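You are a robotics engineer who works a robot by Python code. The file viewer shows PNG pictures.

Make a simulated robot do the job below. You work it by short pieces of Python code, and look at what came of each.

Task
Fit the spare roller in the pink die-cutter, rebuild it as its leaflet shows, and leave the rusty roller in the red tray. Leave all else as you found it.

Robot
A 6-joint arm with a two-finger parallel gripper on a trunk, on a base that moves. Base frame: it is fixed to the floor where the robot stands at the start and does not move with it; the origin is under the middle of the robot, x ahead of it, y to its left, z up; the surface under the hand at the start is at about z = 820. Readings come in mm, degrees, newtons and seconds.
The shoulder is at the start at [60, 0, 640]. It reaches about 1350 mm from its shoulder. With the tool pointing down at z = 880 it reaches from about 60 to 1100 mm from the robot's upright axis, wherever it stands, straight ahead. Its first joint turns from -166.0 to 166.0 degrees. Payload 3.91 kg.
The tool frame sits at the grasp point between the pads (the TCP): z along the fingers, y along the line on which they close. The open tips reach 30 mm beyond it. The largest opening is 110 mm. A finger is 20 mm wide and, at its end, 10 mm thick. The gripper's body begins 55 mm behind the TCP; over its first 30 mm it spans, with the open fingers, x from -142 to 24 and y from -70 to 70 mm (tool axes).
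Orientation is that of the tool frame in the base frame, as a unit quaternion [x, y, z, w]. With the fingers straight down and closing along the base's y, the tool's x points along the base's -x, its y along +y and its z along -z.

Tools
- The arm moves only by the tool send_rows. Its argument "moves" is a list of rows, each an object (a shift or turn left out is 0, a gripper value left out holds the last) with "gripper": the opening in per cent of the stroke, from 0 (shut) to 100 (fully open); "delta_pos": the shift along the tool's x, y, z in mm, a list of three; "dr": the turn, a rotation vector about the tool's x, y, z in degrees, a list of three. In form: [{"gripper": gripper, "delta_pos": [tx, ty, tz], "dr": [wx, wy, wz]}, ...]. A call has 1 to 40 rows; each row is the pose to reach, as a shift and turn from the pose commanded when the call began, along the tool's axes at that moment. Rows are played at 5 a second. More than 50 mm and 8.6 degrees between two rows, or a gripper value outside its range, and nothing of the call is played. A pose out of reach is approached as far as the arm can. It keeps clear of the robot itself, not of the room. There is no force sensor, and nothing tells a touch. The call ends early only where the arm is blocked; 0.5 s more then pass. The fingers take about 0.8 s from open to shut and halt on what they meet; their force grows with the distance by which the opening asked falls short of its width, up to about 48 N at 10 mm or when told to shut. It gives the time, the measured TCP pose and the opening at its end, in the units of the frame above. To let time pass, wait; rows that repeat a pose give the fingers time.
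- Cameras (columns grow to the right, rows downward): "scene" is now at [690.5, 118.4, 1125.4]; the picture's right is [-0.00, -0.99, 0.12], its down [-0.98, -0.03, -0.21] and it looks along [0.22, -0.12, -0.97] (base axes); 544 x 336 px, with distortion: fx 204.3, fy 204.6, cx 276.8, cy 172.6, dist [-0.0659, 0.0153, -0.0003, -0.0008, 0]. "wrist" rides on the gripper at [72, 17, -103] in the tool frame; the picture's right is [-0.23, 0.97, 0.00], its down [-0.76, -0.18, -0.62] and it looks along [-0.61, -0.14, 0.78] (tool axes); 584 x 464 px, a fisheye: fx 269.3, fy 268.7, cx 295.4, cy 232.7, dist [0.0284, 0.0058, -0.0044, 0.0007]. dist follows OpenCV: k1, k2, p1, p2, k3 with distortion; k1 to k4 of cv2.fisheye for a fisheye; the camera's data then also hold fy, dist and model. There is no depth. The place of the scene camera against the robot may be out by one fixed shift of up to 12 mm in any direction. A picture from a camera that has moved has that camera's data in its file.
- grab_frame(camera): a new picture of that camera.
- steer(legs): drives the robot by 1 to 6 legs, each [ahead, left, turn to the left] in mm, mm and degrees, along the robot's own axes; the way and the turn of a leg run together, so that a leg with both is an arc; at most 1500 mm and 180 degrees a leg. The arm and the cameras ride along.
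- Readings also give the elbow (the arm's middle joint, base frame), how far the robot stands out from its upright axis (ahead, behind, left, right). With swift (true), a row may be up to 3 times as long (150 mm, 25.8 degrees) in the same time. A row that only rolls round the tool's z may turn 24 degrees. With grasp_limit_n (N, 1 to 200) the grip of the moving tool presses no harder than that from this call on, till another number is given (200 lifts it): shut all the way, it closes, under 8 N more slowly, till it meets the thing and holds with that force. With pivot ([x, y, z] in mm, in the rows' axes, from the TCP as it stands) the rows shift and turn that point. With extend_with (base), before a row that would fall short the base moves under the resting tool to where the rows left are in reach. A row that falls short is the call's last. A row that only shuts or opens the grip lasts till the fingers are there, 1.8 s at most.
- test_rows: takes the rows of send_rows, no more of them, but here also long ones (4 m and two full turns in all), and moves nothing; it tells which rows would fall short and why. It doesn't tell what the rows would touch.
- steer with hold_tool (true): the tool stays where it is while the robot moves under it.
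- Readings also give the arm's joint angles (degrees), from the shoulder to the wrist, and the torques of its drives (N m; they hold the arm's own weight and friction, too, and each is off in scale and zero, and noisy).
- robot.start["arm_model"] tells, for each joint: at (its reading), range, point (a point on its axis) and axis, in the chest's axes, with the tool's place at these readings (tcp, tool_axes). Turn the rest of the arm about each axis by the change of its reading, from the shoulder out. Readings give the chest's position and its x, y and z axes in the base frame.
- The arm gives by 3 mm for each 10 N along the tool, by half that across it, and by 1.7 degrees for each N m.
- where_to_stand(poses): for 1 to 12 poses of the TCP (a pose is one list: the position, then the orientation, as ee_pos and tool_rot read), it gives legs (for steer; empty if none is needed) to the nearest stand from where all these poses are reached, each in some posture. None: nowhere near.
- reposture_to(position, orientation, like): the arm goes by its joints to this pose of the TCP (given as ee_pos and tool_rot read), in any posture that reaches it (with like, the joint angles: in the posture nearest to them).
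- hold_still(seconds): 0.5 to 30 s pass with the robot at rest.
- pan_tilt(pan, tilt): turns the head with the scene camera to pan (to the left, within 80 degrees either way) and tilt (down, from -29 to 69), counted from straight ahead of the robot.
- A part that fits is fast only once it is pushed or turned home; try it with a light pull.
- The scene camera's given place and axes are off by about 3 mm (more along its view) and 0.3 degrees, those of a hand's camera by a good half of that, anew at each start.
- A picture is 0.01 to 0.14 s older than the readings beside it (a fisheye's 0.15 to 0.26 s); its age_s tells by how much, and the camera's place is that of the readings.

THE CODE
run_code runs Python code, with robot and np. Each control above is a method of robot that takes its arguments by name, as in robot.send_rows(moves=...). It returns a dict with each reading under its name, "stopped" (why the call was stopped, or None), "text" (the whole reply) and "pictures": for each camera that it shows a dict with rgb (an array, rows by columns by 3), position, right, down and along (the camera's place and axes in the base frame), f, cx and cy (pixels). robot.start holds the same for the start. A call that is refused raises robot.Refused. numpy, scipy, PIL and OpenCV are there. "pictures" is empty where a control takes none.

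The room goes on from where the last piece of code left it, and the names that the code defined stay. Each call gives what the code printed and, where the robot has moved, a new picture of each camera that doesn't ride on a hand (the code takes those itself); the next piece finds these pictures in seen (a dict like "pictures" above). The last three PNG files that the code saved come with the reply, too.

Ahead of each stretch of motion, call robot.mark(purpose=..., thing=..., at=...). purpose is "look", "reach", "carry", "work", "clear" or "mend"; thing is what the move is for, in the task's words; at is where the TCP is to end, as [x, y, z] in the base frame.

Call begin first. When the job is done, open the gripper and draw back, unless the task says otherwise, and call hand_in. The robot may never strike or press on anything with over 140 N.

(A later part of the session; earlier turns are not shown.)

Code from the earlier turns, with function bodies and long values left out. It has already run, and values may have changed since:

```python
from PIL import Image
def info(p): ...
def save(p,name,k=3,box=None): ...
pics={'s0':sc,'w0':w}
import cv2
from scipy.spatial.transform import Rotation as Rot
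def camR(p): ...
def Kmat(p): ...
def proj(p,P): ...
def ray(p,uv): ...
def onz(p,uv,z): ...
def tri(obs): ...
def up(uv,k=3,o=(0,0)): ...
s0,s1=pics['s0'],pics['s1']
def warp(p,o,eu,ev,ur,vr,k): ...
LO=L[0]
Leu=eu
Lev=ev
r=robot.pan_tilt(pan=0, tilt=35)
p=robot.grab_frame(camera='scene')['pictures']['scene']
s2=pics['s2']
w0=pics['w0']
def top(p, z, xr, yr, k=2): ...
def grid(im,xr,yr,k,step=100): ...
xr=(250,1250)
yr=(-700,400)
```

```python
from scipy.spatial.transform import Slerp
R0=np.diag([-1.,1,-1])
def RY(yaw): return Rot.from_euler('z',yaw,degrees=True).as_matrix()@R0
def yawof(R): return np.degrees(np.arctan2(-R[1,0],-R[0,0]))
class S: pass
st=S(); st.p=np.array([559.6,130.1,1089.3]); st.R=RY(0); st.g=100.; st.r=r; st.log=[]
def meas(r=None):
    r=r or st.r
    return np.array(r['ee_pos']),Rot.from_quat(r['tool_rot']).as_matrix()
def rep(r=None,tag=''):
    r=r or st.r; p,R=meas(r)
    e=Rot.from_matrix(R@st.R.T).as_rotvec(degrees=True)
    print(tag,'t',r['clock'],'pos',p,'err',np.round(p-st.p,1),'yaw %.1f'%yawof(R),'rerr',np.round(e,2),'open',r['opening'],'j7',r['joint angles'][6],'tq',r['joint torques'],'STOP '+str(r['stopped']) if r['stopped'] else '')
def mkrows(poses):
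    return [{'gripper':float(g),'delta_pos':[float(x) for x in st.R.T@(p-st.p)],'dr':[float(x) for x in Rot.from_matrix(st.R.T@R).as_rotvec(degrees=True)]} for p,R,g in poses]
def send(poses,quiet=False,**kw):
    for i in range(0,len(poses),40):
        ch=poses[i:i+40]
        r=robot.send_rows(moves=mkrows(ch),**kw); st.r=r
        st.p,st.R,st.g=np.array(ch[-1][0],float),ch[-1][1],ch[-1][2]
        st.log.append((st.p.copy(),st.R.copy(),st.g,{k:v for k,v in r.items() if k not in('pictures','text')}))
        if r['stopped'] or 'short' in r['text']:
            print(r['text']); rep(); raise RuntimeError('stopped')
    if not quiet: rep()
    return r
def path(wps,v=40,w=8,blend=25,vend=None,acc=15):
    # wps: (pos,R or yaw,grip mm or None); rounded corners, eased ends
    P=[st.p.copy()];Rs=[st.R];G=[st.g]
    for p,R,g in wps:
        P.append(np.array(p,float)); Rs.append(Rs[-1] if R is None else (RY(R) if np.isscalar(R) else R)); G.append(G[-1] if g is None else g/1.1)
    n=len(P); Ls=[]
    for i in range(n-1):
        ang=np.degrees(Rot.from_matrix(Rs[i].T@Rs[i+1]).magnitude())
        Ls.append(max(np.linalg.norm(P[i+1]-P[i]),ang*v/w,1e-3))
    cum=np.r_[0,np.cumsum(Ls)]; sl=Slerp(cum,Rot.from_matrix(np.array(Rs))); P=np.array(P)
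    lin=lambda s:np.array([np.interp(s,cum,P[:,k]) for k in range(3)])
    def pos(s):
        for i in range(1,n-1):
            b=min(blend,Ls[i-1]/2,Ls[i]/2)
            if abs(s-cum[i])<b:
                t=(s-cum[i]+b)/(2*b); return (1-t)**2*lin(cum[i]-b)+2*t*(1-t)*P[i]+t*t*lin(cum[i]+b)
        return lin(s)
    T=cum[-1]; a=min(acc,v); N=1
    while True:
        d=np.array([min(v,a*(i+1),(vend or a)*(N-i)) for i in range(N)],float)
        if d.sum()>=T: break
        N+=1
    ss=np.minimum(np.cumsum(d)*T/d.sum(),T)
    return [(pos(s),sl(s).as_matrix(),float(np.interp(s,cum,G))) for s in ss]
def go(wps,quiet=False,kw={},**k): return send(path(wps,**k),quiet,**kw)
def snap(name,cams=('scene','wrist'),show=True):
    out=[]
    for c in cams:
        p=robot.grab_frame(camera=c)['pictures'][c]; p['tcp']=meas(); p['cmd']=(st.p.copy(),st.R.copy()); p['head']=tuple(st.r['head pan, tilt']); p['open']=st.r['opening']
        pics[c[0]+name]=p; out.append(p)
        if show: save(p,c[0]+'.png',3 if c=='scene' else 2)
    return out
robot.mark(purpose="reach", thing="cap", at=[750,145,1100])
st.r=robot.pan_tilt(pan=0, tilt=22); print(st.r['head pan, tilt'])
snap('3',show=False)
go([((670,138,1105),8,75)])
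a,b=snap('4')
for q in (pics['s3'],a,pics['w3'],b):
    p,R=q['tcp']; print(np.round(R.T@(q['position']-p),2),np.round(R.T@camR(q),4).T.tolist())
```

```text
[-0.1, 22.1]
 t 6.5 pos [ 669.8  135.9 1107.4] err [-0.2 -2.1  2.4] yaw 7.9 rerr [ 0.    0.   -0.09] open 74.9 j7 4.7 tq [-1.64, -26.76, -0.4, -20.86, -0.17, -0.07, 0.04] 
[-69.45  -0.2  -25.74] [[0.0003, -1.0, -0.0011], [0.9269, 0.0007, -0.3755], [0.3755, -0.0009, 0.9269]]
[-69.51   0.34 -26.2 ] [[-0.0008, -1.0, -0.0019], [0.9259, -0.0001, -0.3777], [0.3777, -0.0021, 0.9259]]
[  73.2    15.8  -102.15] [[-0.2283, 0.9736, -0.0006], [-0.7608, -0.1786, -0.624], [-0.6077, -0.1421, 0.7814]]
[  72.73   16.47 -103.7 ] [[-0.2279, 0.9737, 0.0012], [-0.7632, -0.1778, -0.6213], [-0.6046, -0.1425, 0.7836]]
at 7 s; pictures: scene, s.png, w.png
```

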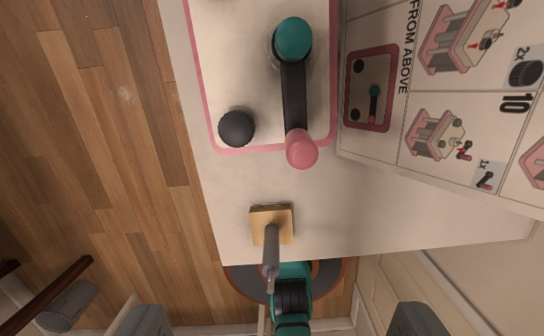

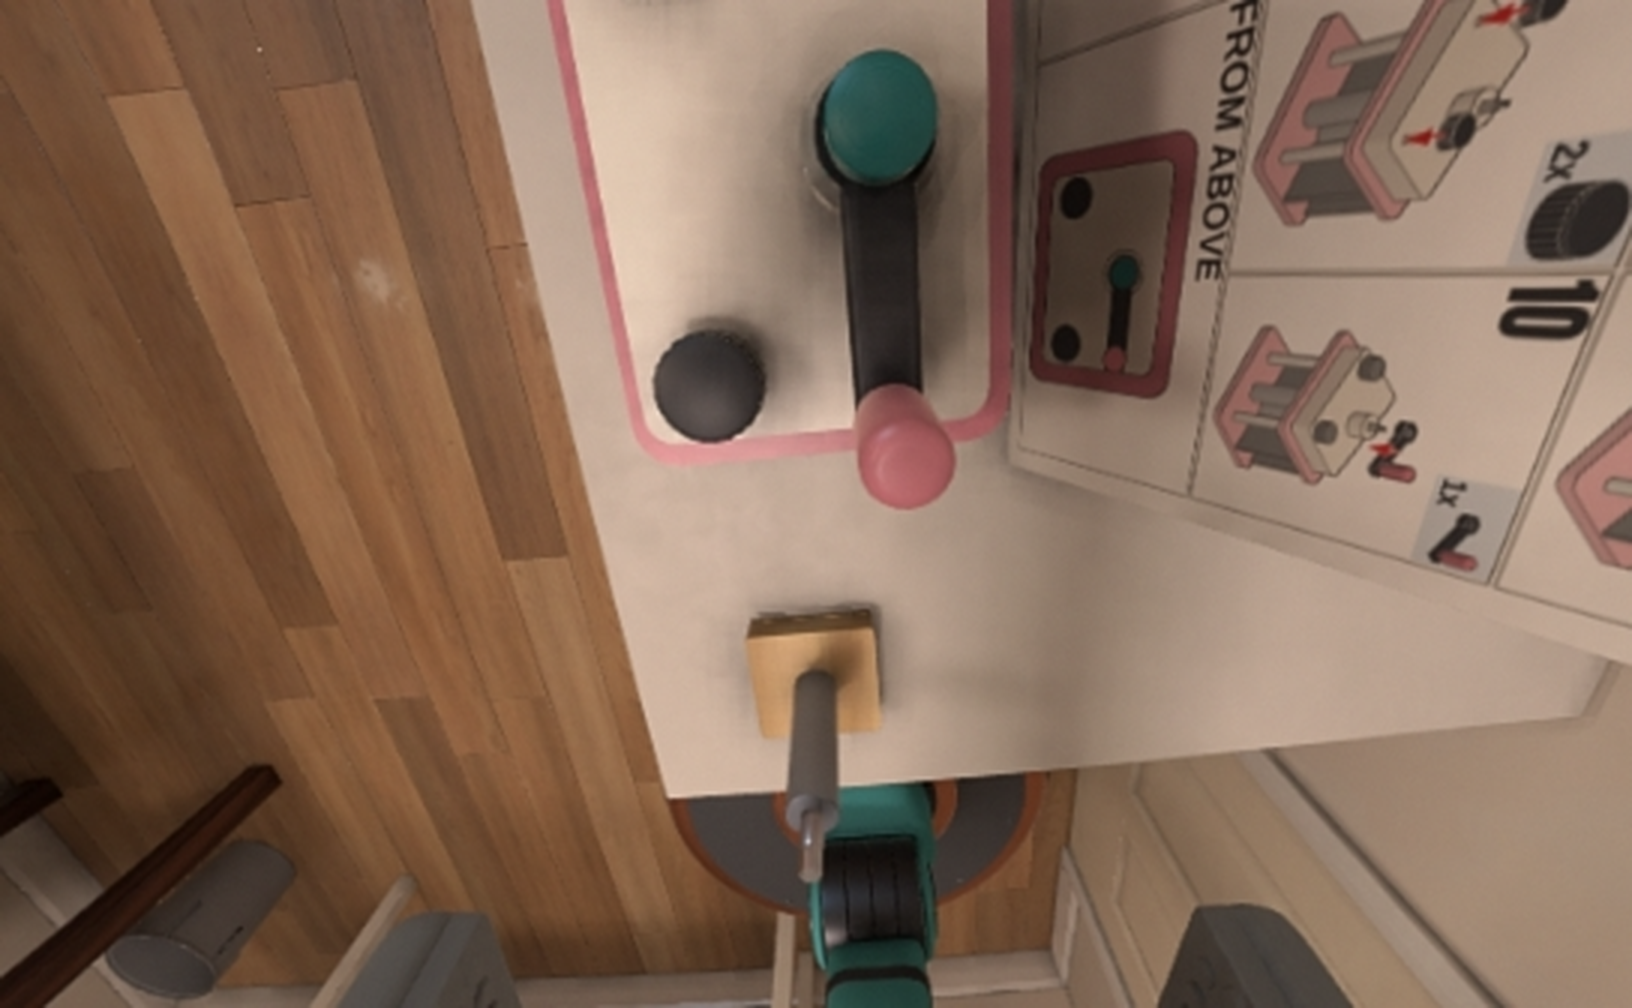

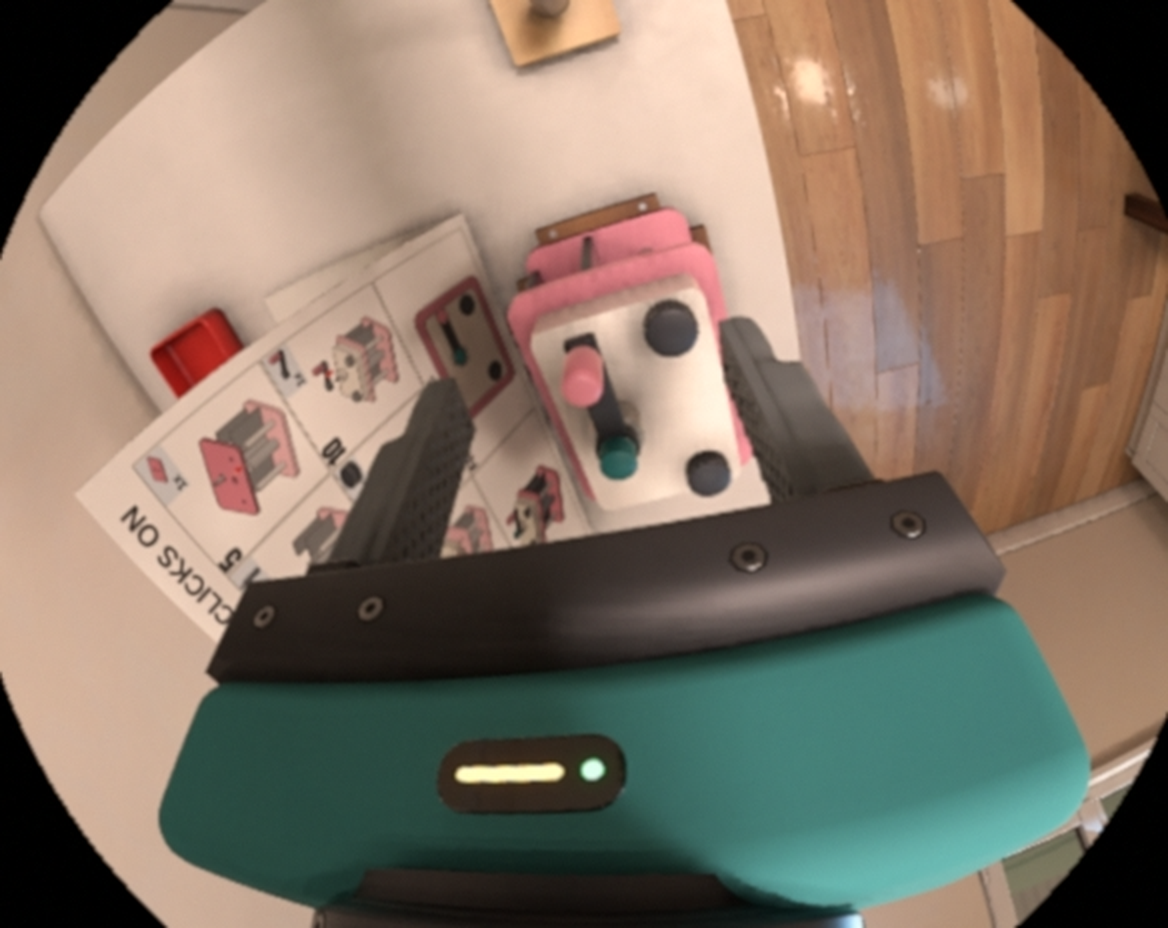

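```python
for n_ in '34':
    a,b=pics['s'+n_],pics['w'+n_]
    print(np.round(camR(b).T@(a['position']-b['position']),2), np.round(Rot.from_matrix(camR(b).T@camR(a)).as_rotvec(degrees=True),3))
print(pics['w0']['position'],pics['w3']['position'],pics['w0']['along'],pics['w3']['along'])
s4,w4=pics['s4'],pics['w4']
print('cap',tri([(s0,up((495,297),5,(120,40))),(s4,up((881,116))),(w4,up((618,461),2))]))
print('cap',tri([(s0,up((495,297),5,(120,40))),(s4,up((881,116)))]))
print('handle',tri([(s0,up((567,738),5,(120,40))),(s4,up((907,464))),(w4,up((582,388),2))]))
print('handle',tri([(s0,up((567,738),5,(120,40))),(s4,up((907,464)))]))
print('nutN',tri([(s0,up((268,790),5,(120,40))),(s4,up((708,389))),(w4,up((672,331),2))]))
print('nutN',tri([(s0,up((268,790),5,(120,40))),(s4,up((708,389)))]))
print('nutF',tri([(s0,up((193,160),5,(120,40))),(w4,up((709,475),2))]))
save(w4,'a.png',7,(240,90,400,270))
save(s4,'b.png',6,(170,0,360,180))
```

```text
[ 16.95  63.7  148.67] [  2.644 -84.3   144.077]
[ 16.8   63.27 149.03] [  2.668 -84.171 144.105]
[ 486.4  145.5 1191.7] [ 486.6  145.9 1191.6] [ 0.6069 -0.1417 -0.7821] [ 0.6061 -0.1421 -0.7826]
cap (array([768.4, 141.1, 994.3]), [array([3.7, 3.9]), array([-2.3,  0.4]), array([1.3, 2.8])])
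cap (array([ 766.2,  141.1, 1003.7]), [array([ 1.5, -0.8]), array([-1.8,  0.9])])
handle (array([ 705.8,  127.6, 1020.1]), [array([ 1.7, -0.2]), array([-2.3,  0.3]), array([-0.5,  0.4])])
handle (array([ 706. ,  127.4, 1021.6]), [array([ 1.8, -1. ]), array([-1.7,  0.7])])
nutN (array([704.6, 173. , 973.6]), [array([ 2.8, -0.9]), array([0.4, 1.4]), array([2.2, 0.4])])
nutN (array([704.7, 174.6, 971.7]), [array([ 1.4, -0.7]), array([-1.2,  0.6])])
nutF (array([793.9, 191.4, 983. ]), [array([2.1, 6.5]), array([1., 4.])])
at 7 s; pictures: a.png, b.png
```

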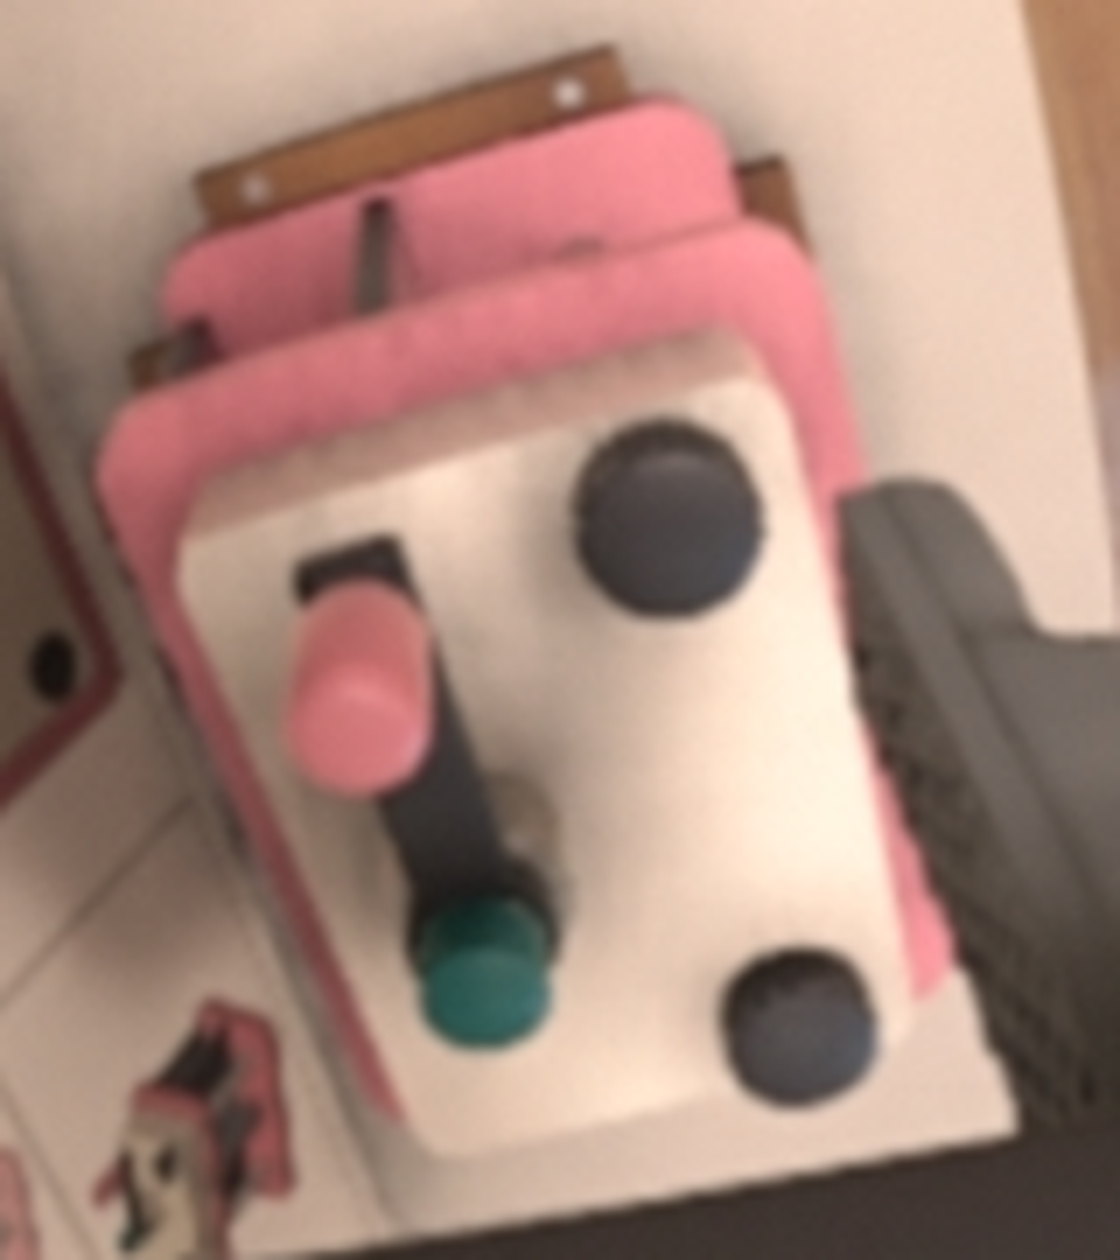

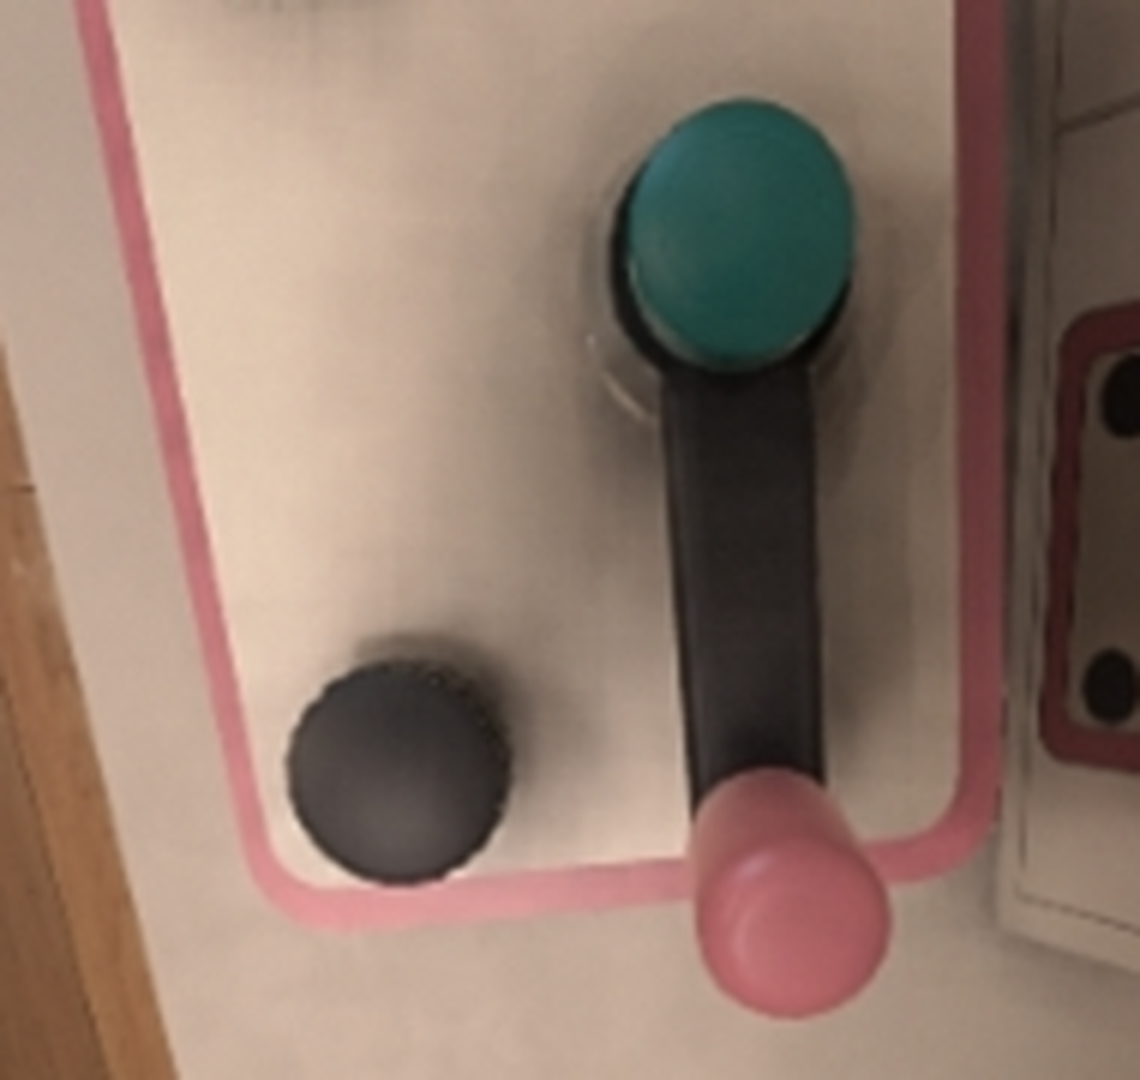

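```python
def draw(p,polys,k=4,box=None,name=None,gain=1.0):
    H,W=p['rgb'].shape[:2]; box=box or (0,0,W,H)
    im=Image.fromarray(np.clip(p['rgb'].astype(float)*gain,0,255).astype(np.uint8)).crop(box); im=np.array(im.resize((int(im.width*k),int(im.height*k)),Image.BICUBIC))
    cols=[(0,255,0),(0,255,255),(255,255,0),(255,0,255),(255,128,0),(80,80,255)]
    for i,P in enumerate(polys):
        P=np.atleast_2d(P); uv=(proj(p,P)-np.array(box[:2])+.5)*k-.5
        uv=uv[np.isfinite(uv).all(1)]
        if len(uv)==1: cv2.drawMarker(im,tuple(int(x) for x in np.round(uv[0])),cols[i%6],cv2.MARKER_CROSS,12,1)
        elif len(uv)>1: cv2.polylines(im,[np.round(uv*16).astype(np.int32)],False,cols[i%6],1,cv2.LINE_AA,4)
    if name: Image.fromarray(im).save(name)
    return im
def dens(P,n=10):
    P=np.array(P,float); return np.vstack([np.linspace(P[i],P[i+1],n) for i in range(len(P)-1)])
def fingers(p,w=None,tcp=None):
    t,R=tcp or p['tcp']; w=w or p['open']; out=[]
    for s in(-1,1):
        out.append(t+dens([[10,s*w/2,-30],[10,s*w/2,30],[-10,s*w/2,30],[-10,s*w/2,-30]])@R.T)
        out.append(t+dens([[10,s*w/2,30],[10,s*(w/2+10),30],[-10,s*(w/2+10),30],[-10,s*w/2,30]])@R.T)
    return out
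for q in (s2,w0): q['tcp']=(np.array([559.6,130.0,1089.3]),RY(0)); q['open']=110
draw(w4,fingers(w4),4,(130,130,470,310),'a.png',1.3)
draw(s2,fingers(s2),3,(0,180,544,336),'b.png',1.6)
draw(s4,fingers(s4),3,(0,200,544,336),'c.png',1.6);
```

```text
at 7 s; pictures: a.png, b.png, c.png
```

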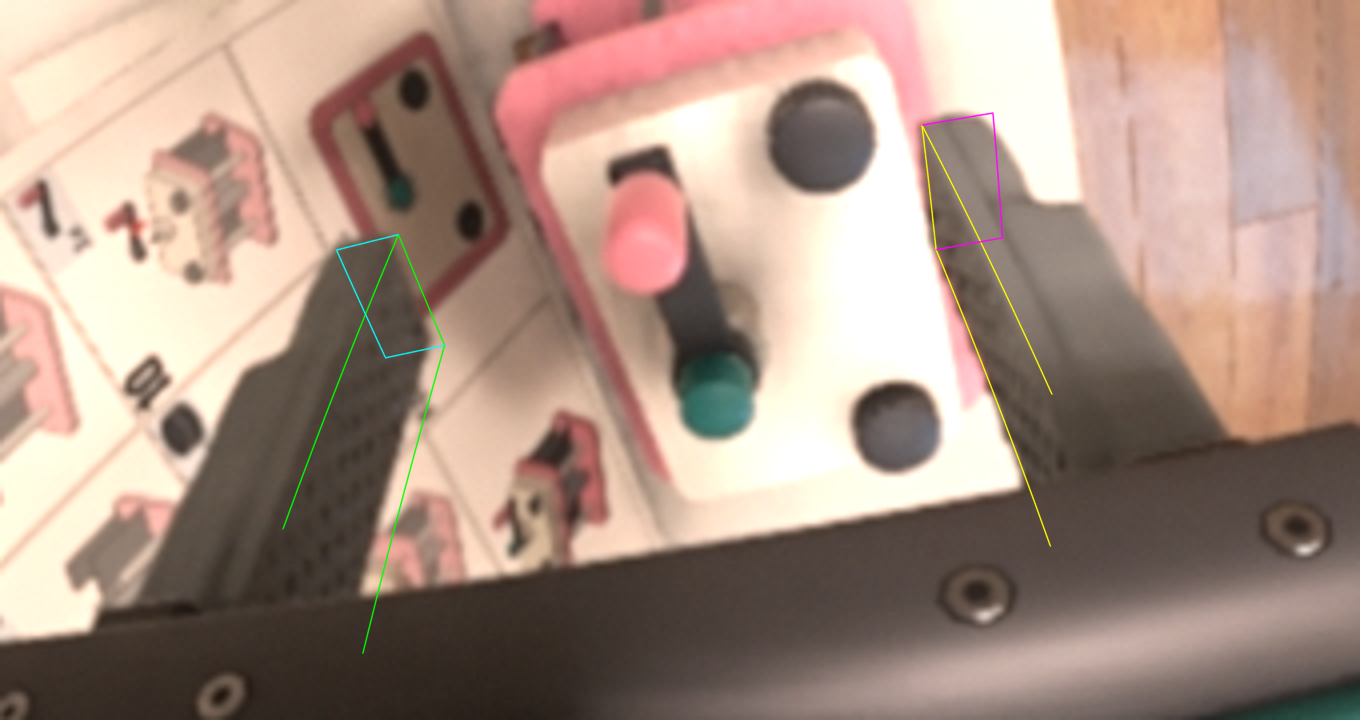

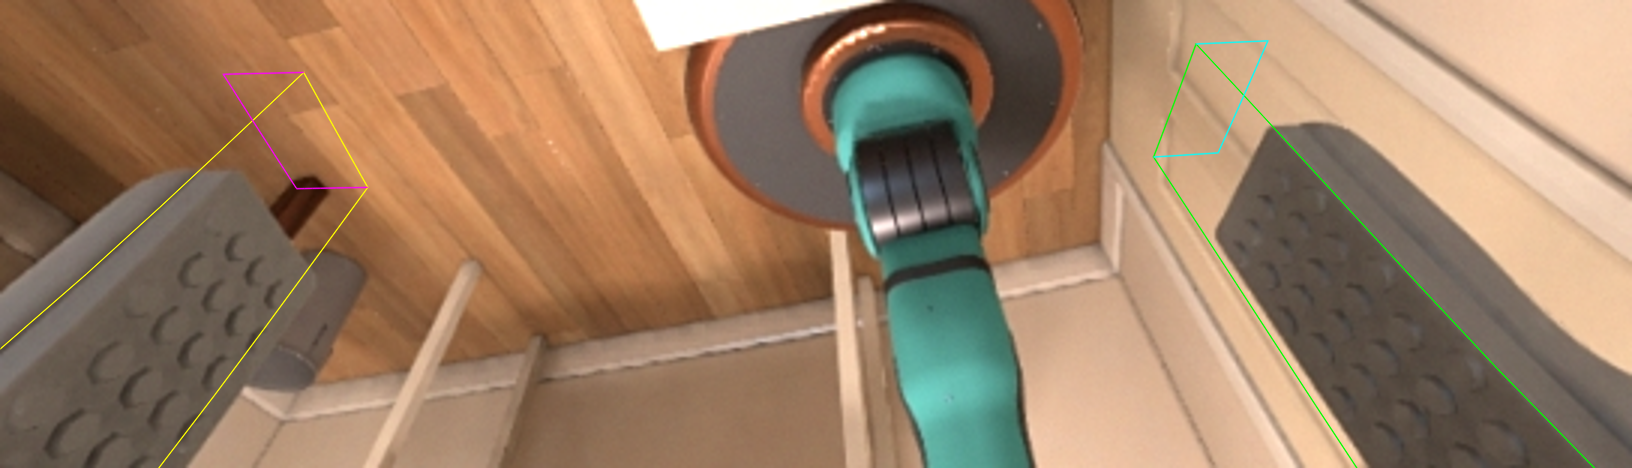

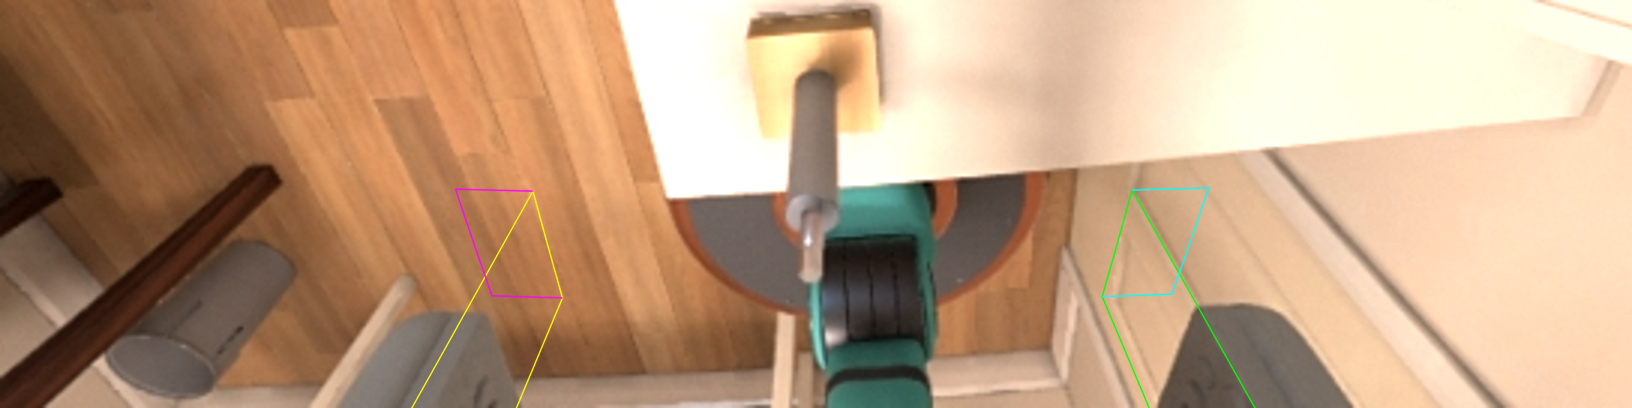

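```python
robot.mark(purpose="reach", thing="cap", at=[765,141,1080])
go([((765,142,1078),13.4,44)])
a,b=snap('5')
```

```text
t 7.9 pos [ 763.3  138.9 1079.1] err [-1.7 -3.1  1.1] yaw 13.3 rerr [ 0.1   0.13 -0.07] open 43.9 j7 -2.0 tq [-2.06, -36.31, -0.14, -21.41, -0.16, -0.09, 0.04]
at 8 s; pictures: scene, s.png, w.png
```

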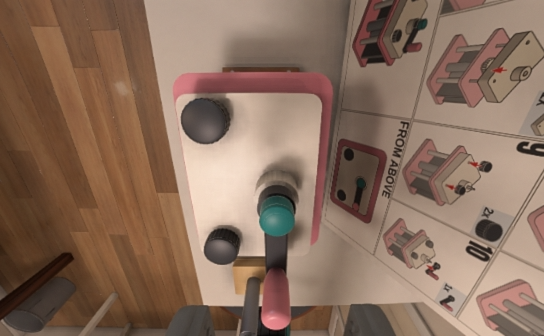

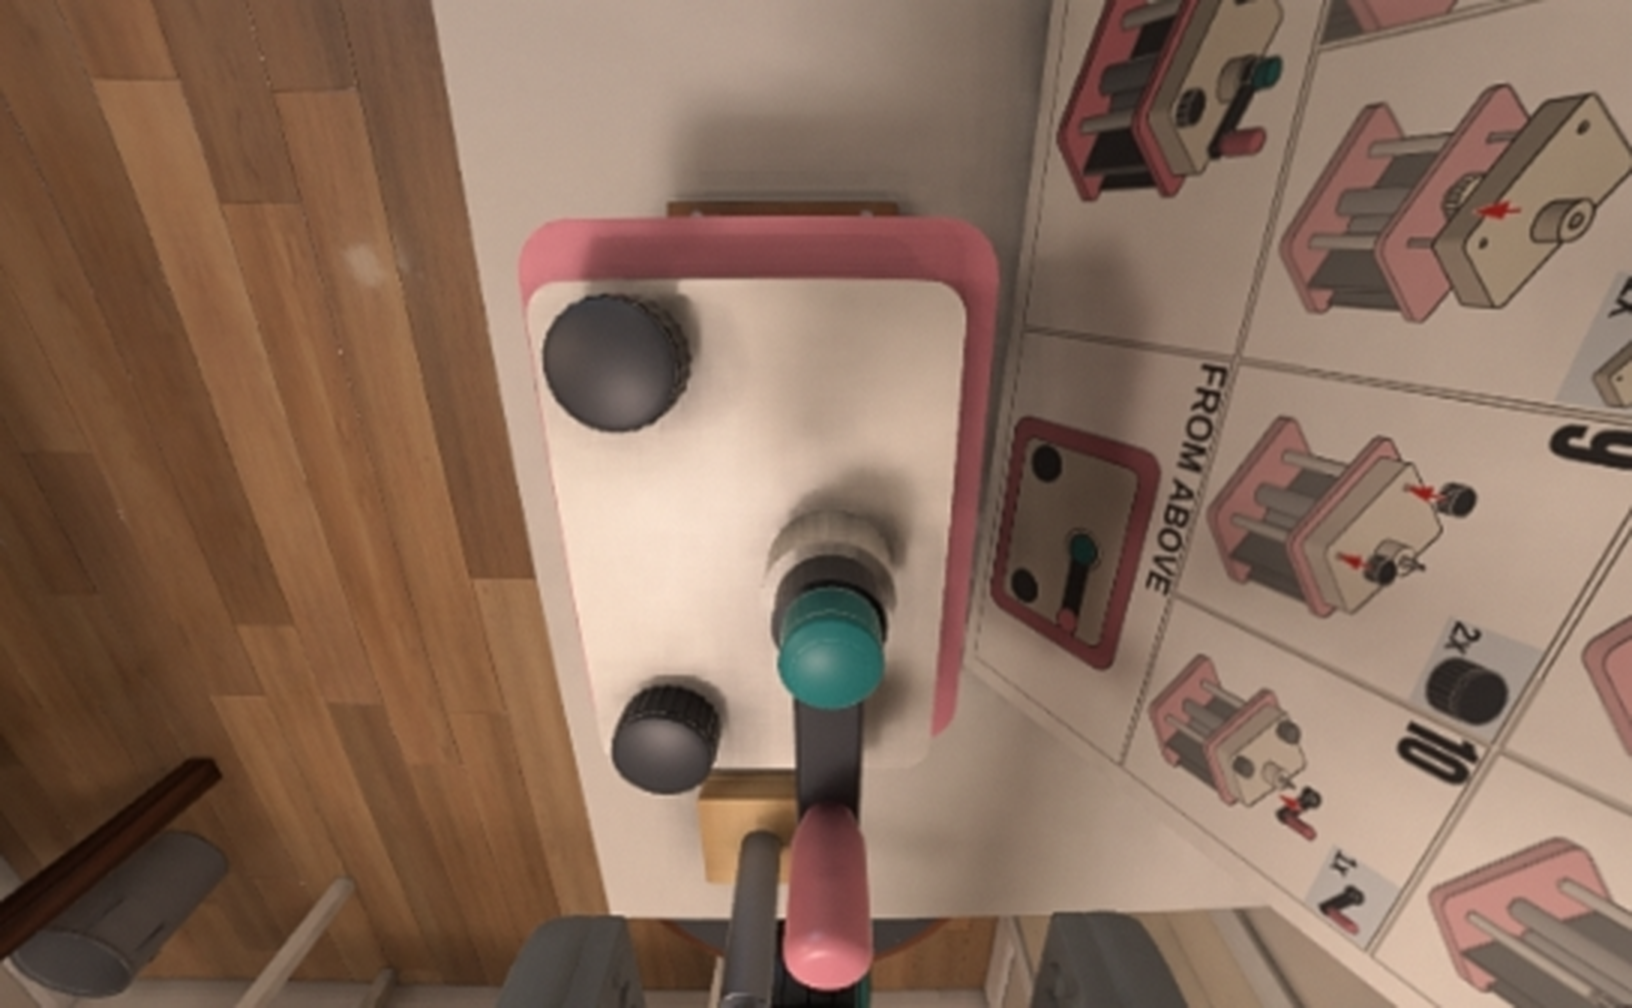

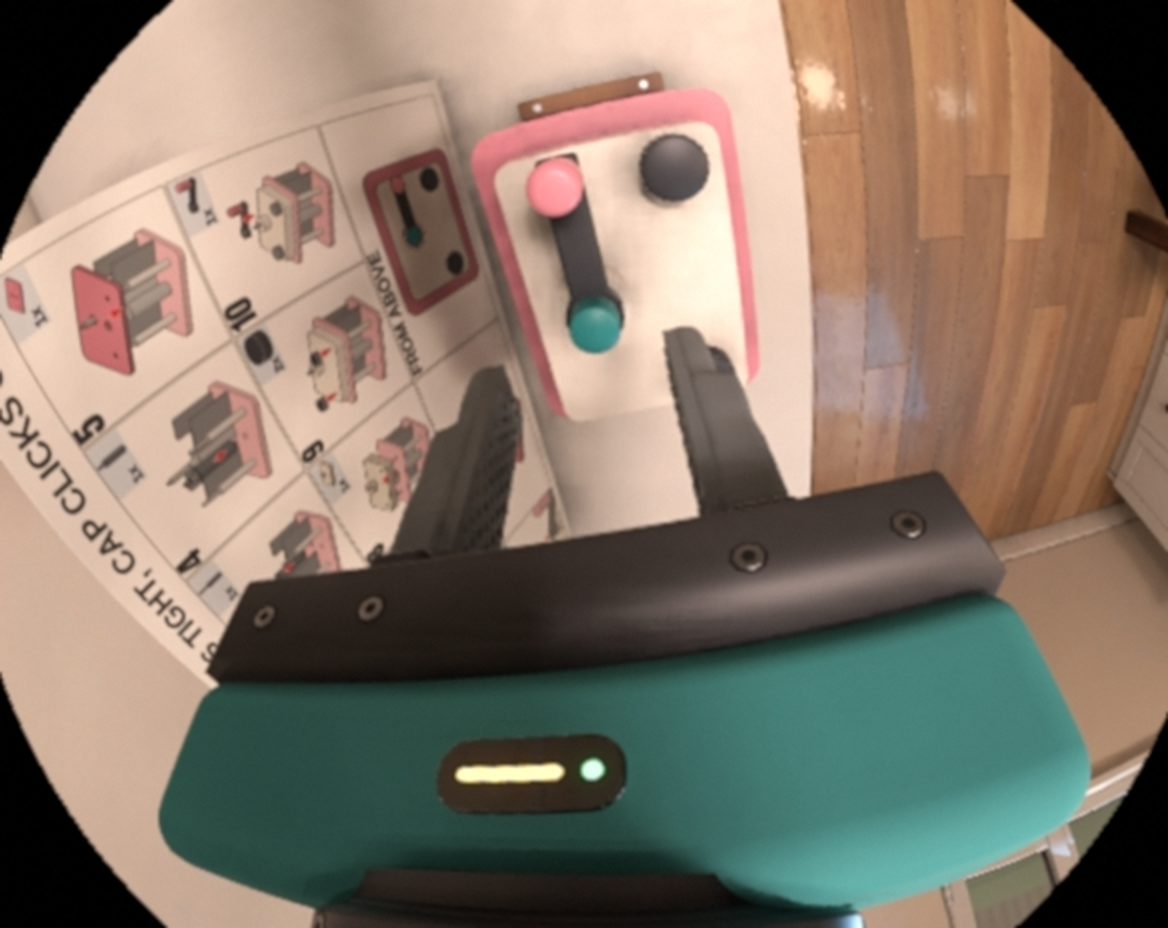

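```python
from scipy.optimize import least_squares
from scipy.sparse import lil_matrix
s3,w3,s5,w5=pics['s3'],pics['w3'],pics['s5'],pics['w5']
def withpose(p,pos,R):
    q=dict(p); q['position']=np.array(pos,float); q['right'],q['down'],q['along']=R[:,0],R[:,1],R[:,2]; return q
def ortho(R):
    U,_,V=np.linalg.svd(R); return U@V
def gray(p):
    if 'gray' not in p: p['gray']=np.log(cv2.cvtColor(p['rgb'],cv2.COLOR_RGB2GRAY).astype(np.float32)+15)
    return p['gray']
def patch(p,X,eu,ev,half,k):
    t=np.arange(-half,half+1)/k; U,V=np.meshgrid(t,t)
    uv=proj(p,X+U[...,None]*eu+V[...,None]*ev)
    H,W=p['rgb'].shape[:2]
    if not np.isfinite(uv).all() or uv.min()<2 or uv[...,0].max()>W-3 or uv[...,1].max()>H-3: return None,0
    J=np.stack([uv[half,half+1]-uv[half,half],uv[half+1,half]-uv[half,half]]); sv=np.linalg.svd(J)[1]
    uv=uv.astype(np.float32)
    return cv2.remap(gray(p),uv[...,0],uv[...,1],cv2.INTER_CUBIC),sv[1]
def match(pr,p,X,eu,ev,k,half=18,srch=16,thr=0.88):
    a,ra=patch(pr,X,eu,ev,half,k); b,rb=patch(p,X,eu,ev,half+srch,k)
    if a is None or b is None or rb<0.22: return None
    sg=max(0.8,0.6/min(ra,rb)); a=cv2.GaussianBlur(a,(0,0),sg); b=cv2.GaussianBlur(b,(0,0),sg)
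    c=cv2.matchTemplate(b,a,cv2.TM_CCOEFF_NORMED); j,i=np.unravel_index(c.argmax(),c.shape)
    if c[j,i]<thr or min(i,j)<1 or max(i,j)>2*srch-1: return None
    g=np.array([c[j,i+1]-c[j,i-1],c[j+1,i]-c[j-1,i]])/2
    Hs_=np.array([[c[j,i+1]-2*c[j,i]+c[j,i-1],(c[j+1,i+1]-c[j+1,i-1]-c[j-1,i+1]+c[j-1,i-1])/4],[0,c[j+1,i]-2*c[j,i]+c[j-1,i]]]);Hs_[1,0]=Hs_[0,1]
    e=np.linalg.eigvalsh(-Hs_)
    if e[0]<0.004 or e[0]<0.12*e[1]: return None
    d=-np.linalg.solve(Hs_,g)+np.array([i,j])-srch
    return proj(p,X+d[0]/k*eu+d[1]/k*ev)
for q in pics.values(): gray(q)
def initcam(n):
    p=pics[n]; return withpose(p,p['position']+(np.array([0,0,-10.]) if n[0]=='s' else 0),ortho(camR(p)))
names=['s0','s1','s2','s3','s4','s5','w3','w4','w5']
cams={n:initcam(n) for n in names}
LO2=LO+np.array([0,0,-10.])
def collect(cams,LO2,Leu,Lev):
    feats=[]
    for u in np.arange(-290,5,16):
        for v in np.arange(0,280,16):
            X=LO2+u*Leu+v*Lev
            sc_=[(patch(cams[n],X,Leu,Lev,18,1.5)[1],n) for n in ['s1','s0','s4','s5']]
            rb,ref=max(sc_)
            if rb<0.3: continue
            o={ref:proj(cams[ref],X)}
            for n in cams:
                if n!=ref:
                    m=match(cams[ref],cams[n],X,Leu,Lev,1.5,srch=10)
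                    if m is not None:o[n]=m
            if len(o)>1: feats.append(dict(kind='L',X=X,o=o))
    ex,ey=np.eye(3)[:2]
    for x in np.arange(-300,1500,70):
        for y in np.arange(350,1700,70):
            X=np.array([x,y,0.])
            sc_=[(patch(cams[n],X,ex,ey,18,.25)[1],n) for n in ['s0','s2','s4','s5']]
            rb,ref=max(sc_)
            if rb<0.3: continue
            o={ref:proj(cams[ref],X)}
            for n in cams:
                if n!=ref:
                    m=match(cams[ref],cams[n],X,ex,ey,.25,srch=6,thr=0.85)
                    if m is not None:o[n]=m
            if len(o)>1: feats.append(dict(kind='F',X=X,o=o))
    return feats
import time; t0=time.time()
feats=collect(cams,LO2,Leu,Lev)
for kd in 'LF': print(kd,sum(f['kind']==kd for f in feats),{n:sum(n in f['o'] for f in feats if f['kind']==kd) for n in names})
print(time.time()-t0)
save(w5,'a.png',8,(215,145,375,240)); save(s5,'b.png',8,(160,280,400,336))
```

```text
L 134 {'s0': 83, 's1': 94, 's2': 0, 's3': 1, 's4': 56, 's5': 65, 'w3': 5, 'w4': 51, 'w5': 58}
F 97 {'s0': 35, 's1': 0, 's2': 52, 's3': 68, 's4': 68, 's5': 57, 'w3': 22, 'w4': 34, 'w5': 22}
6.137314796447754
at 8 s; pictures: a.png, b.png
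```

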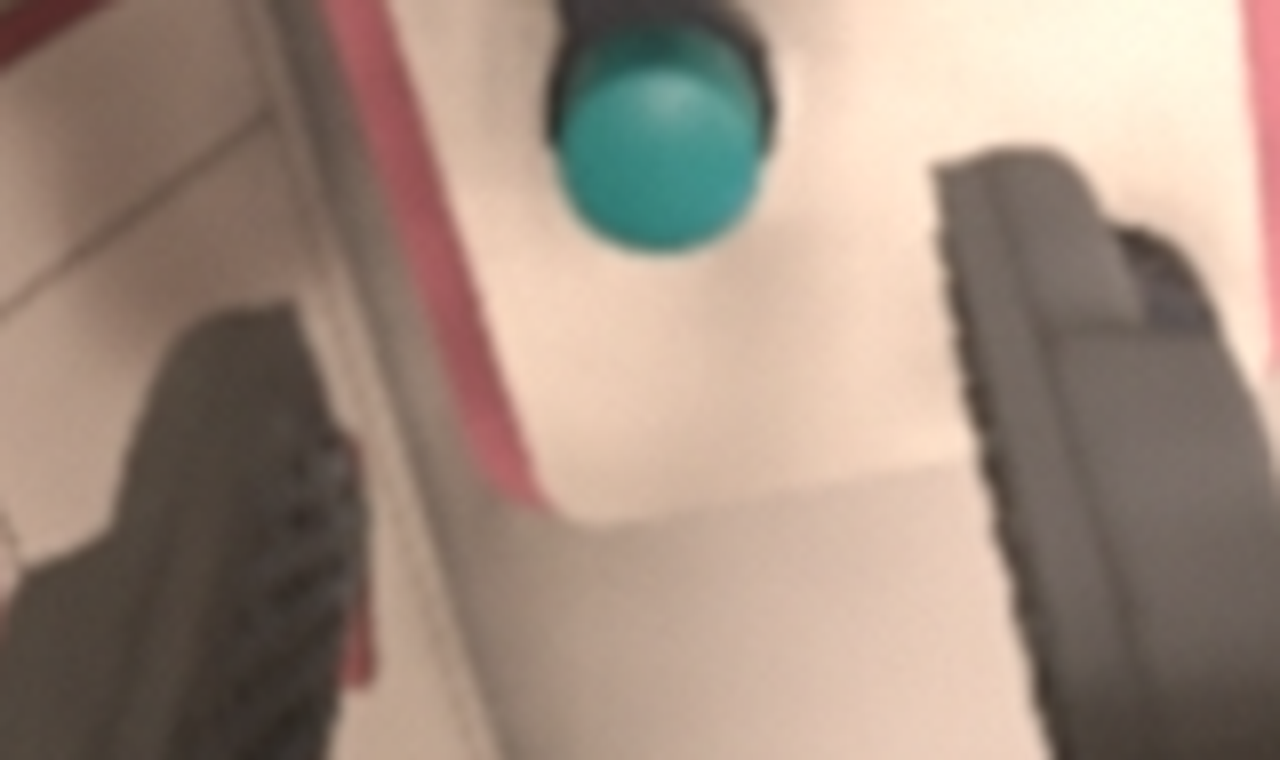

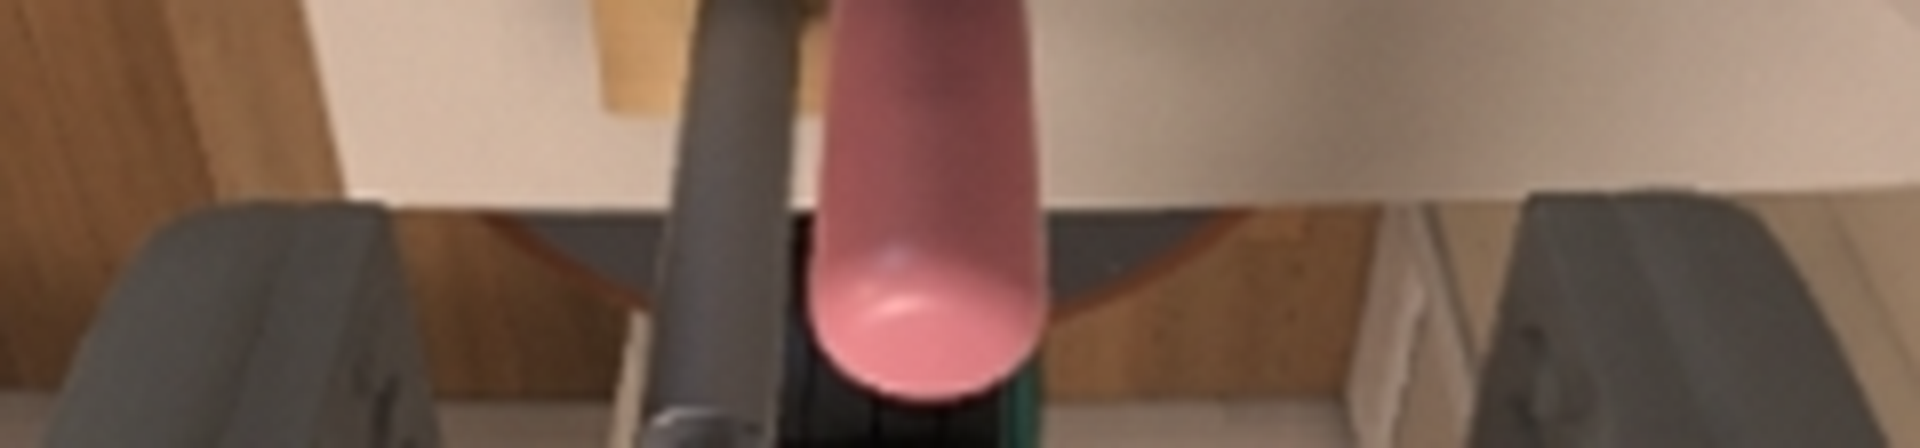

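```python
def rv(v): return Rot.from_rotvec(np.radians(v)).as_matrix()
Hw0=(np.array([72.,17,-103]),ortho(np.mean([pics[n]['tcp'][1].T@camR(pics[n]) for n in('w3','w4','w5')],0)))
Hs0=(np.array([-69.5,0,-16]),ortho(np.mean([pics[n]['tcp'][1].T@camR(pics[n]) for n in('s3','s4','s5')],0)))
print(np.mean([pics[n]['tcp'][1].T@(pics[n]['position']-pics[n]['tcp'][0]) for n in('w3','w4','w5')],0))
fobs=[('w5',1,-1,up((297,298),8,(215,145))),('w5',1,1,up((932,166),8,(215,145))),('w4',1,-1,up((398,235),4,(130,130))),('w4',1,1,up((920,124),4,(130,130))),
('w3',1,-1,up((403,391),2)),('w3',1,1,up((779,311),2)),('s5',-1,1,up((387,204),8,(160,280))),('s5',-1,-1,up((1528,194),8,(160,280))),
('s4',-1,1,up((484,313),3,(0,200))),('s4',-1,-1,up((1197,305),3,(0,200))),('s2',-1,1,up((243,172),3,(0,180))),('s2',-1,-1,up((1269,127),3,(0,180))),('s2',1,1,up((319,280),3,(0,180))),('s2',1,-1,up((1216,234),3,(0,180)))]
def BA(stations,free,feats,fobs,cams,LO2,Leu,Lev,verbose=True):
    ns=len(stations); nf=len(free); Ln=np.cross(Leu,Lev)
    nb=12+6*ns+6*nf+3+3+3
    def unpack(x):
        Hw=(Hw0[0]+x[0:3],Hw0[1]@rv(x[3:6])); Hs=(Hs0[0]+x[6:9],Hs0[1]@rv(x[9:12])); C={};T={}
        for i,k in enumerate(stations):
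            t,R=pics['w'+k]['tcp']; d=x[12+6*i:18+6*i]; t=t+d[:3]; R=rv(d[3:])@R; T[k]=(t,R)
            C['w'+k]=withpose(pics['w'+k],t+R@Hw[0],R@Hw[1]); C['s'+k]=withpose(pics['s'+k],t+R@Hs[0],R@Hs[1])
        o=12+6*ns
        for i,n in enumerate(free):
            d=x[o+6*i:o+6*i+6]; c=initcam(n); C[n]=withpose(c,c['position']+d[:3],rv(d[3:])@camR(c))
        o+=6*nf
        return Hw,Hs,T,C,x[o:o+3],x[o+3:o+6],x[o+6:o+9]
    # features: eliminate by intersecting the reference ray with the plane
    from collections import defaultdict
    refs=[next(iter(f['o'])) for f in feats]
    loc=np.array([camR(cams[r_]).T@ray(cams[r_],f['o'][r_]) for r_,f in zip(refs,feats)])
    isL=np.array([f['kind']=='L' for f in feats]); refs=np.array(refs)
    ob=defaultdict(list)
    for i,f in enumerate(feats):
        for n,uv in list(f['o'].items())[1:]: ob[n].append((i,uv[0],uv[1]))
    ob={n:np.array(v) for n,v in ob.items()}
    def res(x,parts=False):
        Hw,Hs,T,C,pl,fl,fg=unpack(x)
        O=np.zeros((len(feats),3));D=O.copy()
        for n in set(refs): m=refs==n; O[m]=C[n]['position']; D[m]=loc[m]@camR(C[n]).T
        nL=Ln+pl[1]*.01*Leu+pl[2]*.01*Lev; pL=LO2+pl[0]*Ln
        N=np.where(isL[:,None],nL,np.array([fl[1]*.01,fl[2]*.01,1.])); P0=np.where(isL[:,None],pL,np.array([0,0,fl[0]]))
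        X=O+D*(((P0-O)*N).sum(1)/(D*N).sum(1))[:,None]
        r1={n:np.nan_to_num(proj(C[n],X[v[:,0].astype(int)])-v[:,1:],nan=5) for n,v in ob.items()}
        r2=[]
        for n,sx,sy,uv in fobs:
            t,R=T[n[1:] if n not in free else '3']; r2.append(proj(C[n],t+R@np.array([sx*(9.5+fg[0]),sy*(pics[n]['open']/2+fg[1]),30+fg[2]]))-uv)
        pr=[x[0:3]/1.5,x[3:6]/.2,x[6:9]/10,x[9:12]/.4,fl/np.array([4,.1,.1]),fg/np.array([1,.7,.3])]
        for i in range(ns): pr.append(x[12+6*i:18+6*i]/np.array([.45]*3+[.1]*3))
        for i in range(nf): pr.append(x[12+6*ns+6*i:18+6*ns+6*i]/np.array([6]*3+[.5]*3))
        if parts: return r1,np.array(r2),X,(pL,nL)
        e=np.concatenate([v.ravel() for v in r1.values()])/.4
        e=np.sign(e)*np.sqrt(2*np.log1p(e*e/2))
        return np.concatenate([e,np.array(r2).ravel()/.6]+pr)
    sol=least_squares(res,np.zeros(nb)); x=sol.x
    r1,r2,X,pl=res(x,True); out=unpack(x)
    if verbose:
        sd=np.sqrt(np.diag(np.linalg.inv(sol.jac.T@sol.jac)))
        print('Hw',out[0][0].round(2),x[3:6].round(2),'sd',sd[:6].round(2));print('Hs',out[1][0].round(2),x[9:12].round(2),'sd',sd[6:12].round(2))
        print('stations',x[12:12+6*ns].reshape(-1,6).round(2)); print('free',x[12+6*ns:12+6*ns+6*nf].reshape(-1,6).round(2)); print('pl,fl,fg',x[-9:].round(2))
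        print({n:round(float(np.median(np.linalg.norm(v,axis=1))),2) for n,v in r1.items()}); print(r2.round(1).tolist())
    return out,pl
(Hw,Hs,T,cams,_,_,fg),(pL,nL)=BA(['3','4','5'],['s0','s1','s2'],feats,fobs,cams,LO2,Leu,Lev)
def setplane(pL,nL):
    global LO2,Leu,Lev
    nL=nL/np.linalg.norm(nL); LO2=pL; Leu=Leu-nL*(Leu@nL); Leu/=np.linalg.norm(Leu); Lev=np.cross(nL,Leu)
setplane(pL,nL); feats=collect(cams,LO2,Leu,Lev)
(Hw,Hs,T,cams,_,_,fg),(pL,nL)=BA(['3','4','5'],['s0','s1','s2'],feats,fobs,cams,LO2,Leu,Lev); setplane(pL,nL)
print(LO2,Leu,Lev)
```

```text
[  72.32590448   16.52879659 -102.63036271]
Hw [  74.69   18.   -105.89] [-0.38  0.24 -0.01] sd [0.38 0.28 0.53 0.11 0.08 0.11]
Hs [-73.25   0.81 -13.02] [-0.14  0.13  0.19] sd [0.33 0.21 0.38 0.11 0.11 0.08]
stations [[ 0.48  0.34  0.4   0.07 -0.07  0.04]
 [ 0.8   0.98  1.38 -0.03  0.05  0.08]
 [-1.36 -1.34 -1.74 -0.02 -0.11 -0.01]]
free [[ 5.95  2.36 -1.33 -0.22 -0.23  0.07]
 [ 6.32 -1.84  0.49  0.32 -0.47  0.42]
 [ 3.27  2.36 -2.09 -0.22  0.12 -0.05]]
pl,fl,fg [-10.55   2.93   1.6   -1.93  -0.02  -0.    -0.02   1.25   0.09]
{'s1': 0.21, 'w5': 0.84, 's0': 0.25, 's5': 0.37, 's4': 0.15, 'w4': 0.49, 'w3': 0.38, 's3': 0.18, 's2': 0.21}
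[[-1.0, 1.0], [-0.3, 0.7], [-3.1, 0.2], [-1.4, 0.5], [-1.2, -0.1], [-0.7, 0.8], [-0.8, -0.2], [-0.4, -0.2], [-0.7, -0.2], [-2.4, 0.5], [-0.2, -0.3], [0.0, 0.0], [0.3, 0.0], [-0.3, 0.3]]
Hw [  76.51   19.35 -108.7 ] [-0.47  0.19 -0.06] sd [0.36 0.27 0.53 0.11 0.08 0.11]
Hs [-75.2    0.49 -13.78] [-0.33  0.12  0.18] sd [0.31 0.2  0.37 0.11 0.1  0.08]
stations [[ 1.    0.29  0.64  0.05 -0.08  0.04]
 [ 0.22  0.68  0.71 -0.03  0.06  0.04]
 [-1.33 -0.97 -1.36 -0.03 -0.12  0.01]]
free [[ 7.69  0.79 -2.12 -0.13 -0.05  0.05]
 [ 8.46 -1.57 -1.24  0.04 -0.28  0.1 ]
 [ 4.79  2.21 -1.43 -0.23  0.26 -0.05]]
pl,fl,fg [-0.52 -1.62 -1.05  3.51 -0.04 -0.03  0.14  2.09  0.23]
{'s1': 0.23, 'w4': 2.08, 's0': 0.22, 'w5': 0.38, 's4': 0.24, 'w3': 0.49, 's5': 0.38, 's3': 0.2, 's2': 0.3}
[[-2.7, 1.4], [-1.0, 0.9], [-4.1, 0.5], [-2.7, 0.8], [-1.6, -0.1], [-2.6, 1.2], [-2.5, -0.2], [-0.7, -0.1], [-1.2, -0.2], [-3.8, 0.6], [-0.3, -0.3], [0.0, 0.1], [0.4, -0.1], [-0.4, 0.3]]
[671.31192168  36.90851895 844.16065265] [-0.97791907 -0.20887188 -0.00684337] [ 0.0996079  -0.49464212  0.86336982]
at 8 s; pictures: none, as the robot has not moved
```

```python
rr=robot.grab_frame(camera='wrist'); print({k:v for k,v in rr.items() if k!='pictures'})
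wn=rr['pictures']['wrist']; sn=robot.grab_frame(camera='scene')['pictures']['scene']
print(info(wn)['position'],w5['position'],wn['along'],w5['along'],wn['age_s'],w5['age_s'],w4['age_s'])
print(sn['position'],s5['position'],sn['age_s'])
for a,b,bx in [(wn,w5,(20,80,200,260)),(wn,w5,(320,150,400,240)),(sn,s5,(340,40,520,260))]:
    A=gray(a)[bx[1]:bx[3],bx[0]:bx[2]];B=gray(b)[bx[1]:bx[3],bx[0]:bx[2]]
    print(cv2.phaseCorrelate(A.astype(np.float64),B.astype(np.float64)),np.abs(A-B).mean())
```

```text
{'stopped': None, 'text': 'taken', 'taken': ''}
[ 690.4  139.2 1181.3] [ 690.4  139.2 1181.3] [ 6.212e-01  1.000e-04 -7.836e-01] [ 6.212e-01  1.000e-04 -7.836e-01] 0.256 0.256 0.26
[ 831.8  156.1 1104.5] [ 831.8  156.1 1104.5] 0.032
((-0.0008973450649278902, -0.0008701280494989305), 0.9984095633137291) 0.13092086
((0.05292719276397406, -0.02488508960743019), 0.9716005309384625) 0.12907673
((-0.005711638483617776, 0.5070317981281534), 0.9953374953837388) 0.00638999
at 8 s; pictures: none, as the robot has not moved
```

```python
time.sleep(0.6)
wn=robot.grab_frame(camera='wrist')['pictures']['wrist']; sn=robot.grab_frame(camera='scene')['pictures']['scene']
print(info(wn)['position'],w5['position'],wn['along'],w5['along'],wn['age_s'],w5['age_s'],w4['age_s'])
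print(sn['position'],s5['position'],sn['age_s'])
for a,b,bx in [(wn,w5,(20,80,200,260)),(wn,w5,(320,150,400,240)),(sn,s5,(340,40,520,260))]:
    A=gray(a)[bx[1]:bx[3],bx[0]:bx[2]];B=gray(b)[bx[1]:bx[3],bx[0]:bx[2]]
    print(cv2.phaseCorrelate(A.astype(np.float64),B.astype(np.float64)),np.abs(A-B).mean())
Image.fromarray(np.hstack([wn['rgb'],w5['rgb']])).save('a.png')
```

```text
[ 690.4  139.2 1181.3] [ 690.4  139.2 1181.3] [ 6.212e-01  1.000e-04 -7.836e-01] [ 6.212e-01  1.000e-04 -7.836e-01] 0.256 0.256 0.26
[ 831.8  156.1 1104.5] [ 831.8  156.1 1104.5] 0.032
((-0.012052683607294057, -0.005552127383907646), 1.0014716830743418) 0.014781672
((0.016095144374503434, 0.005008954757720119), 0.960478103009125) 0.014271559
((0.0016919758941043028, 0.5149339495286398), 0.9968841725943817) 0.0063882233
at 8 s; pictures: a.png
```

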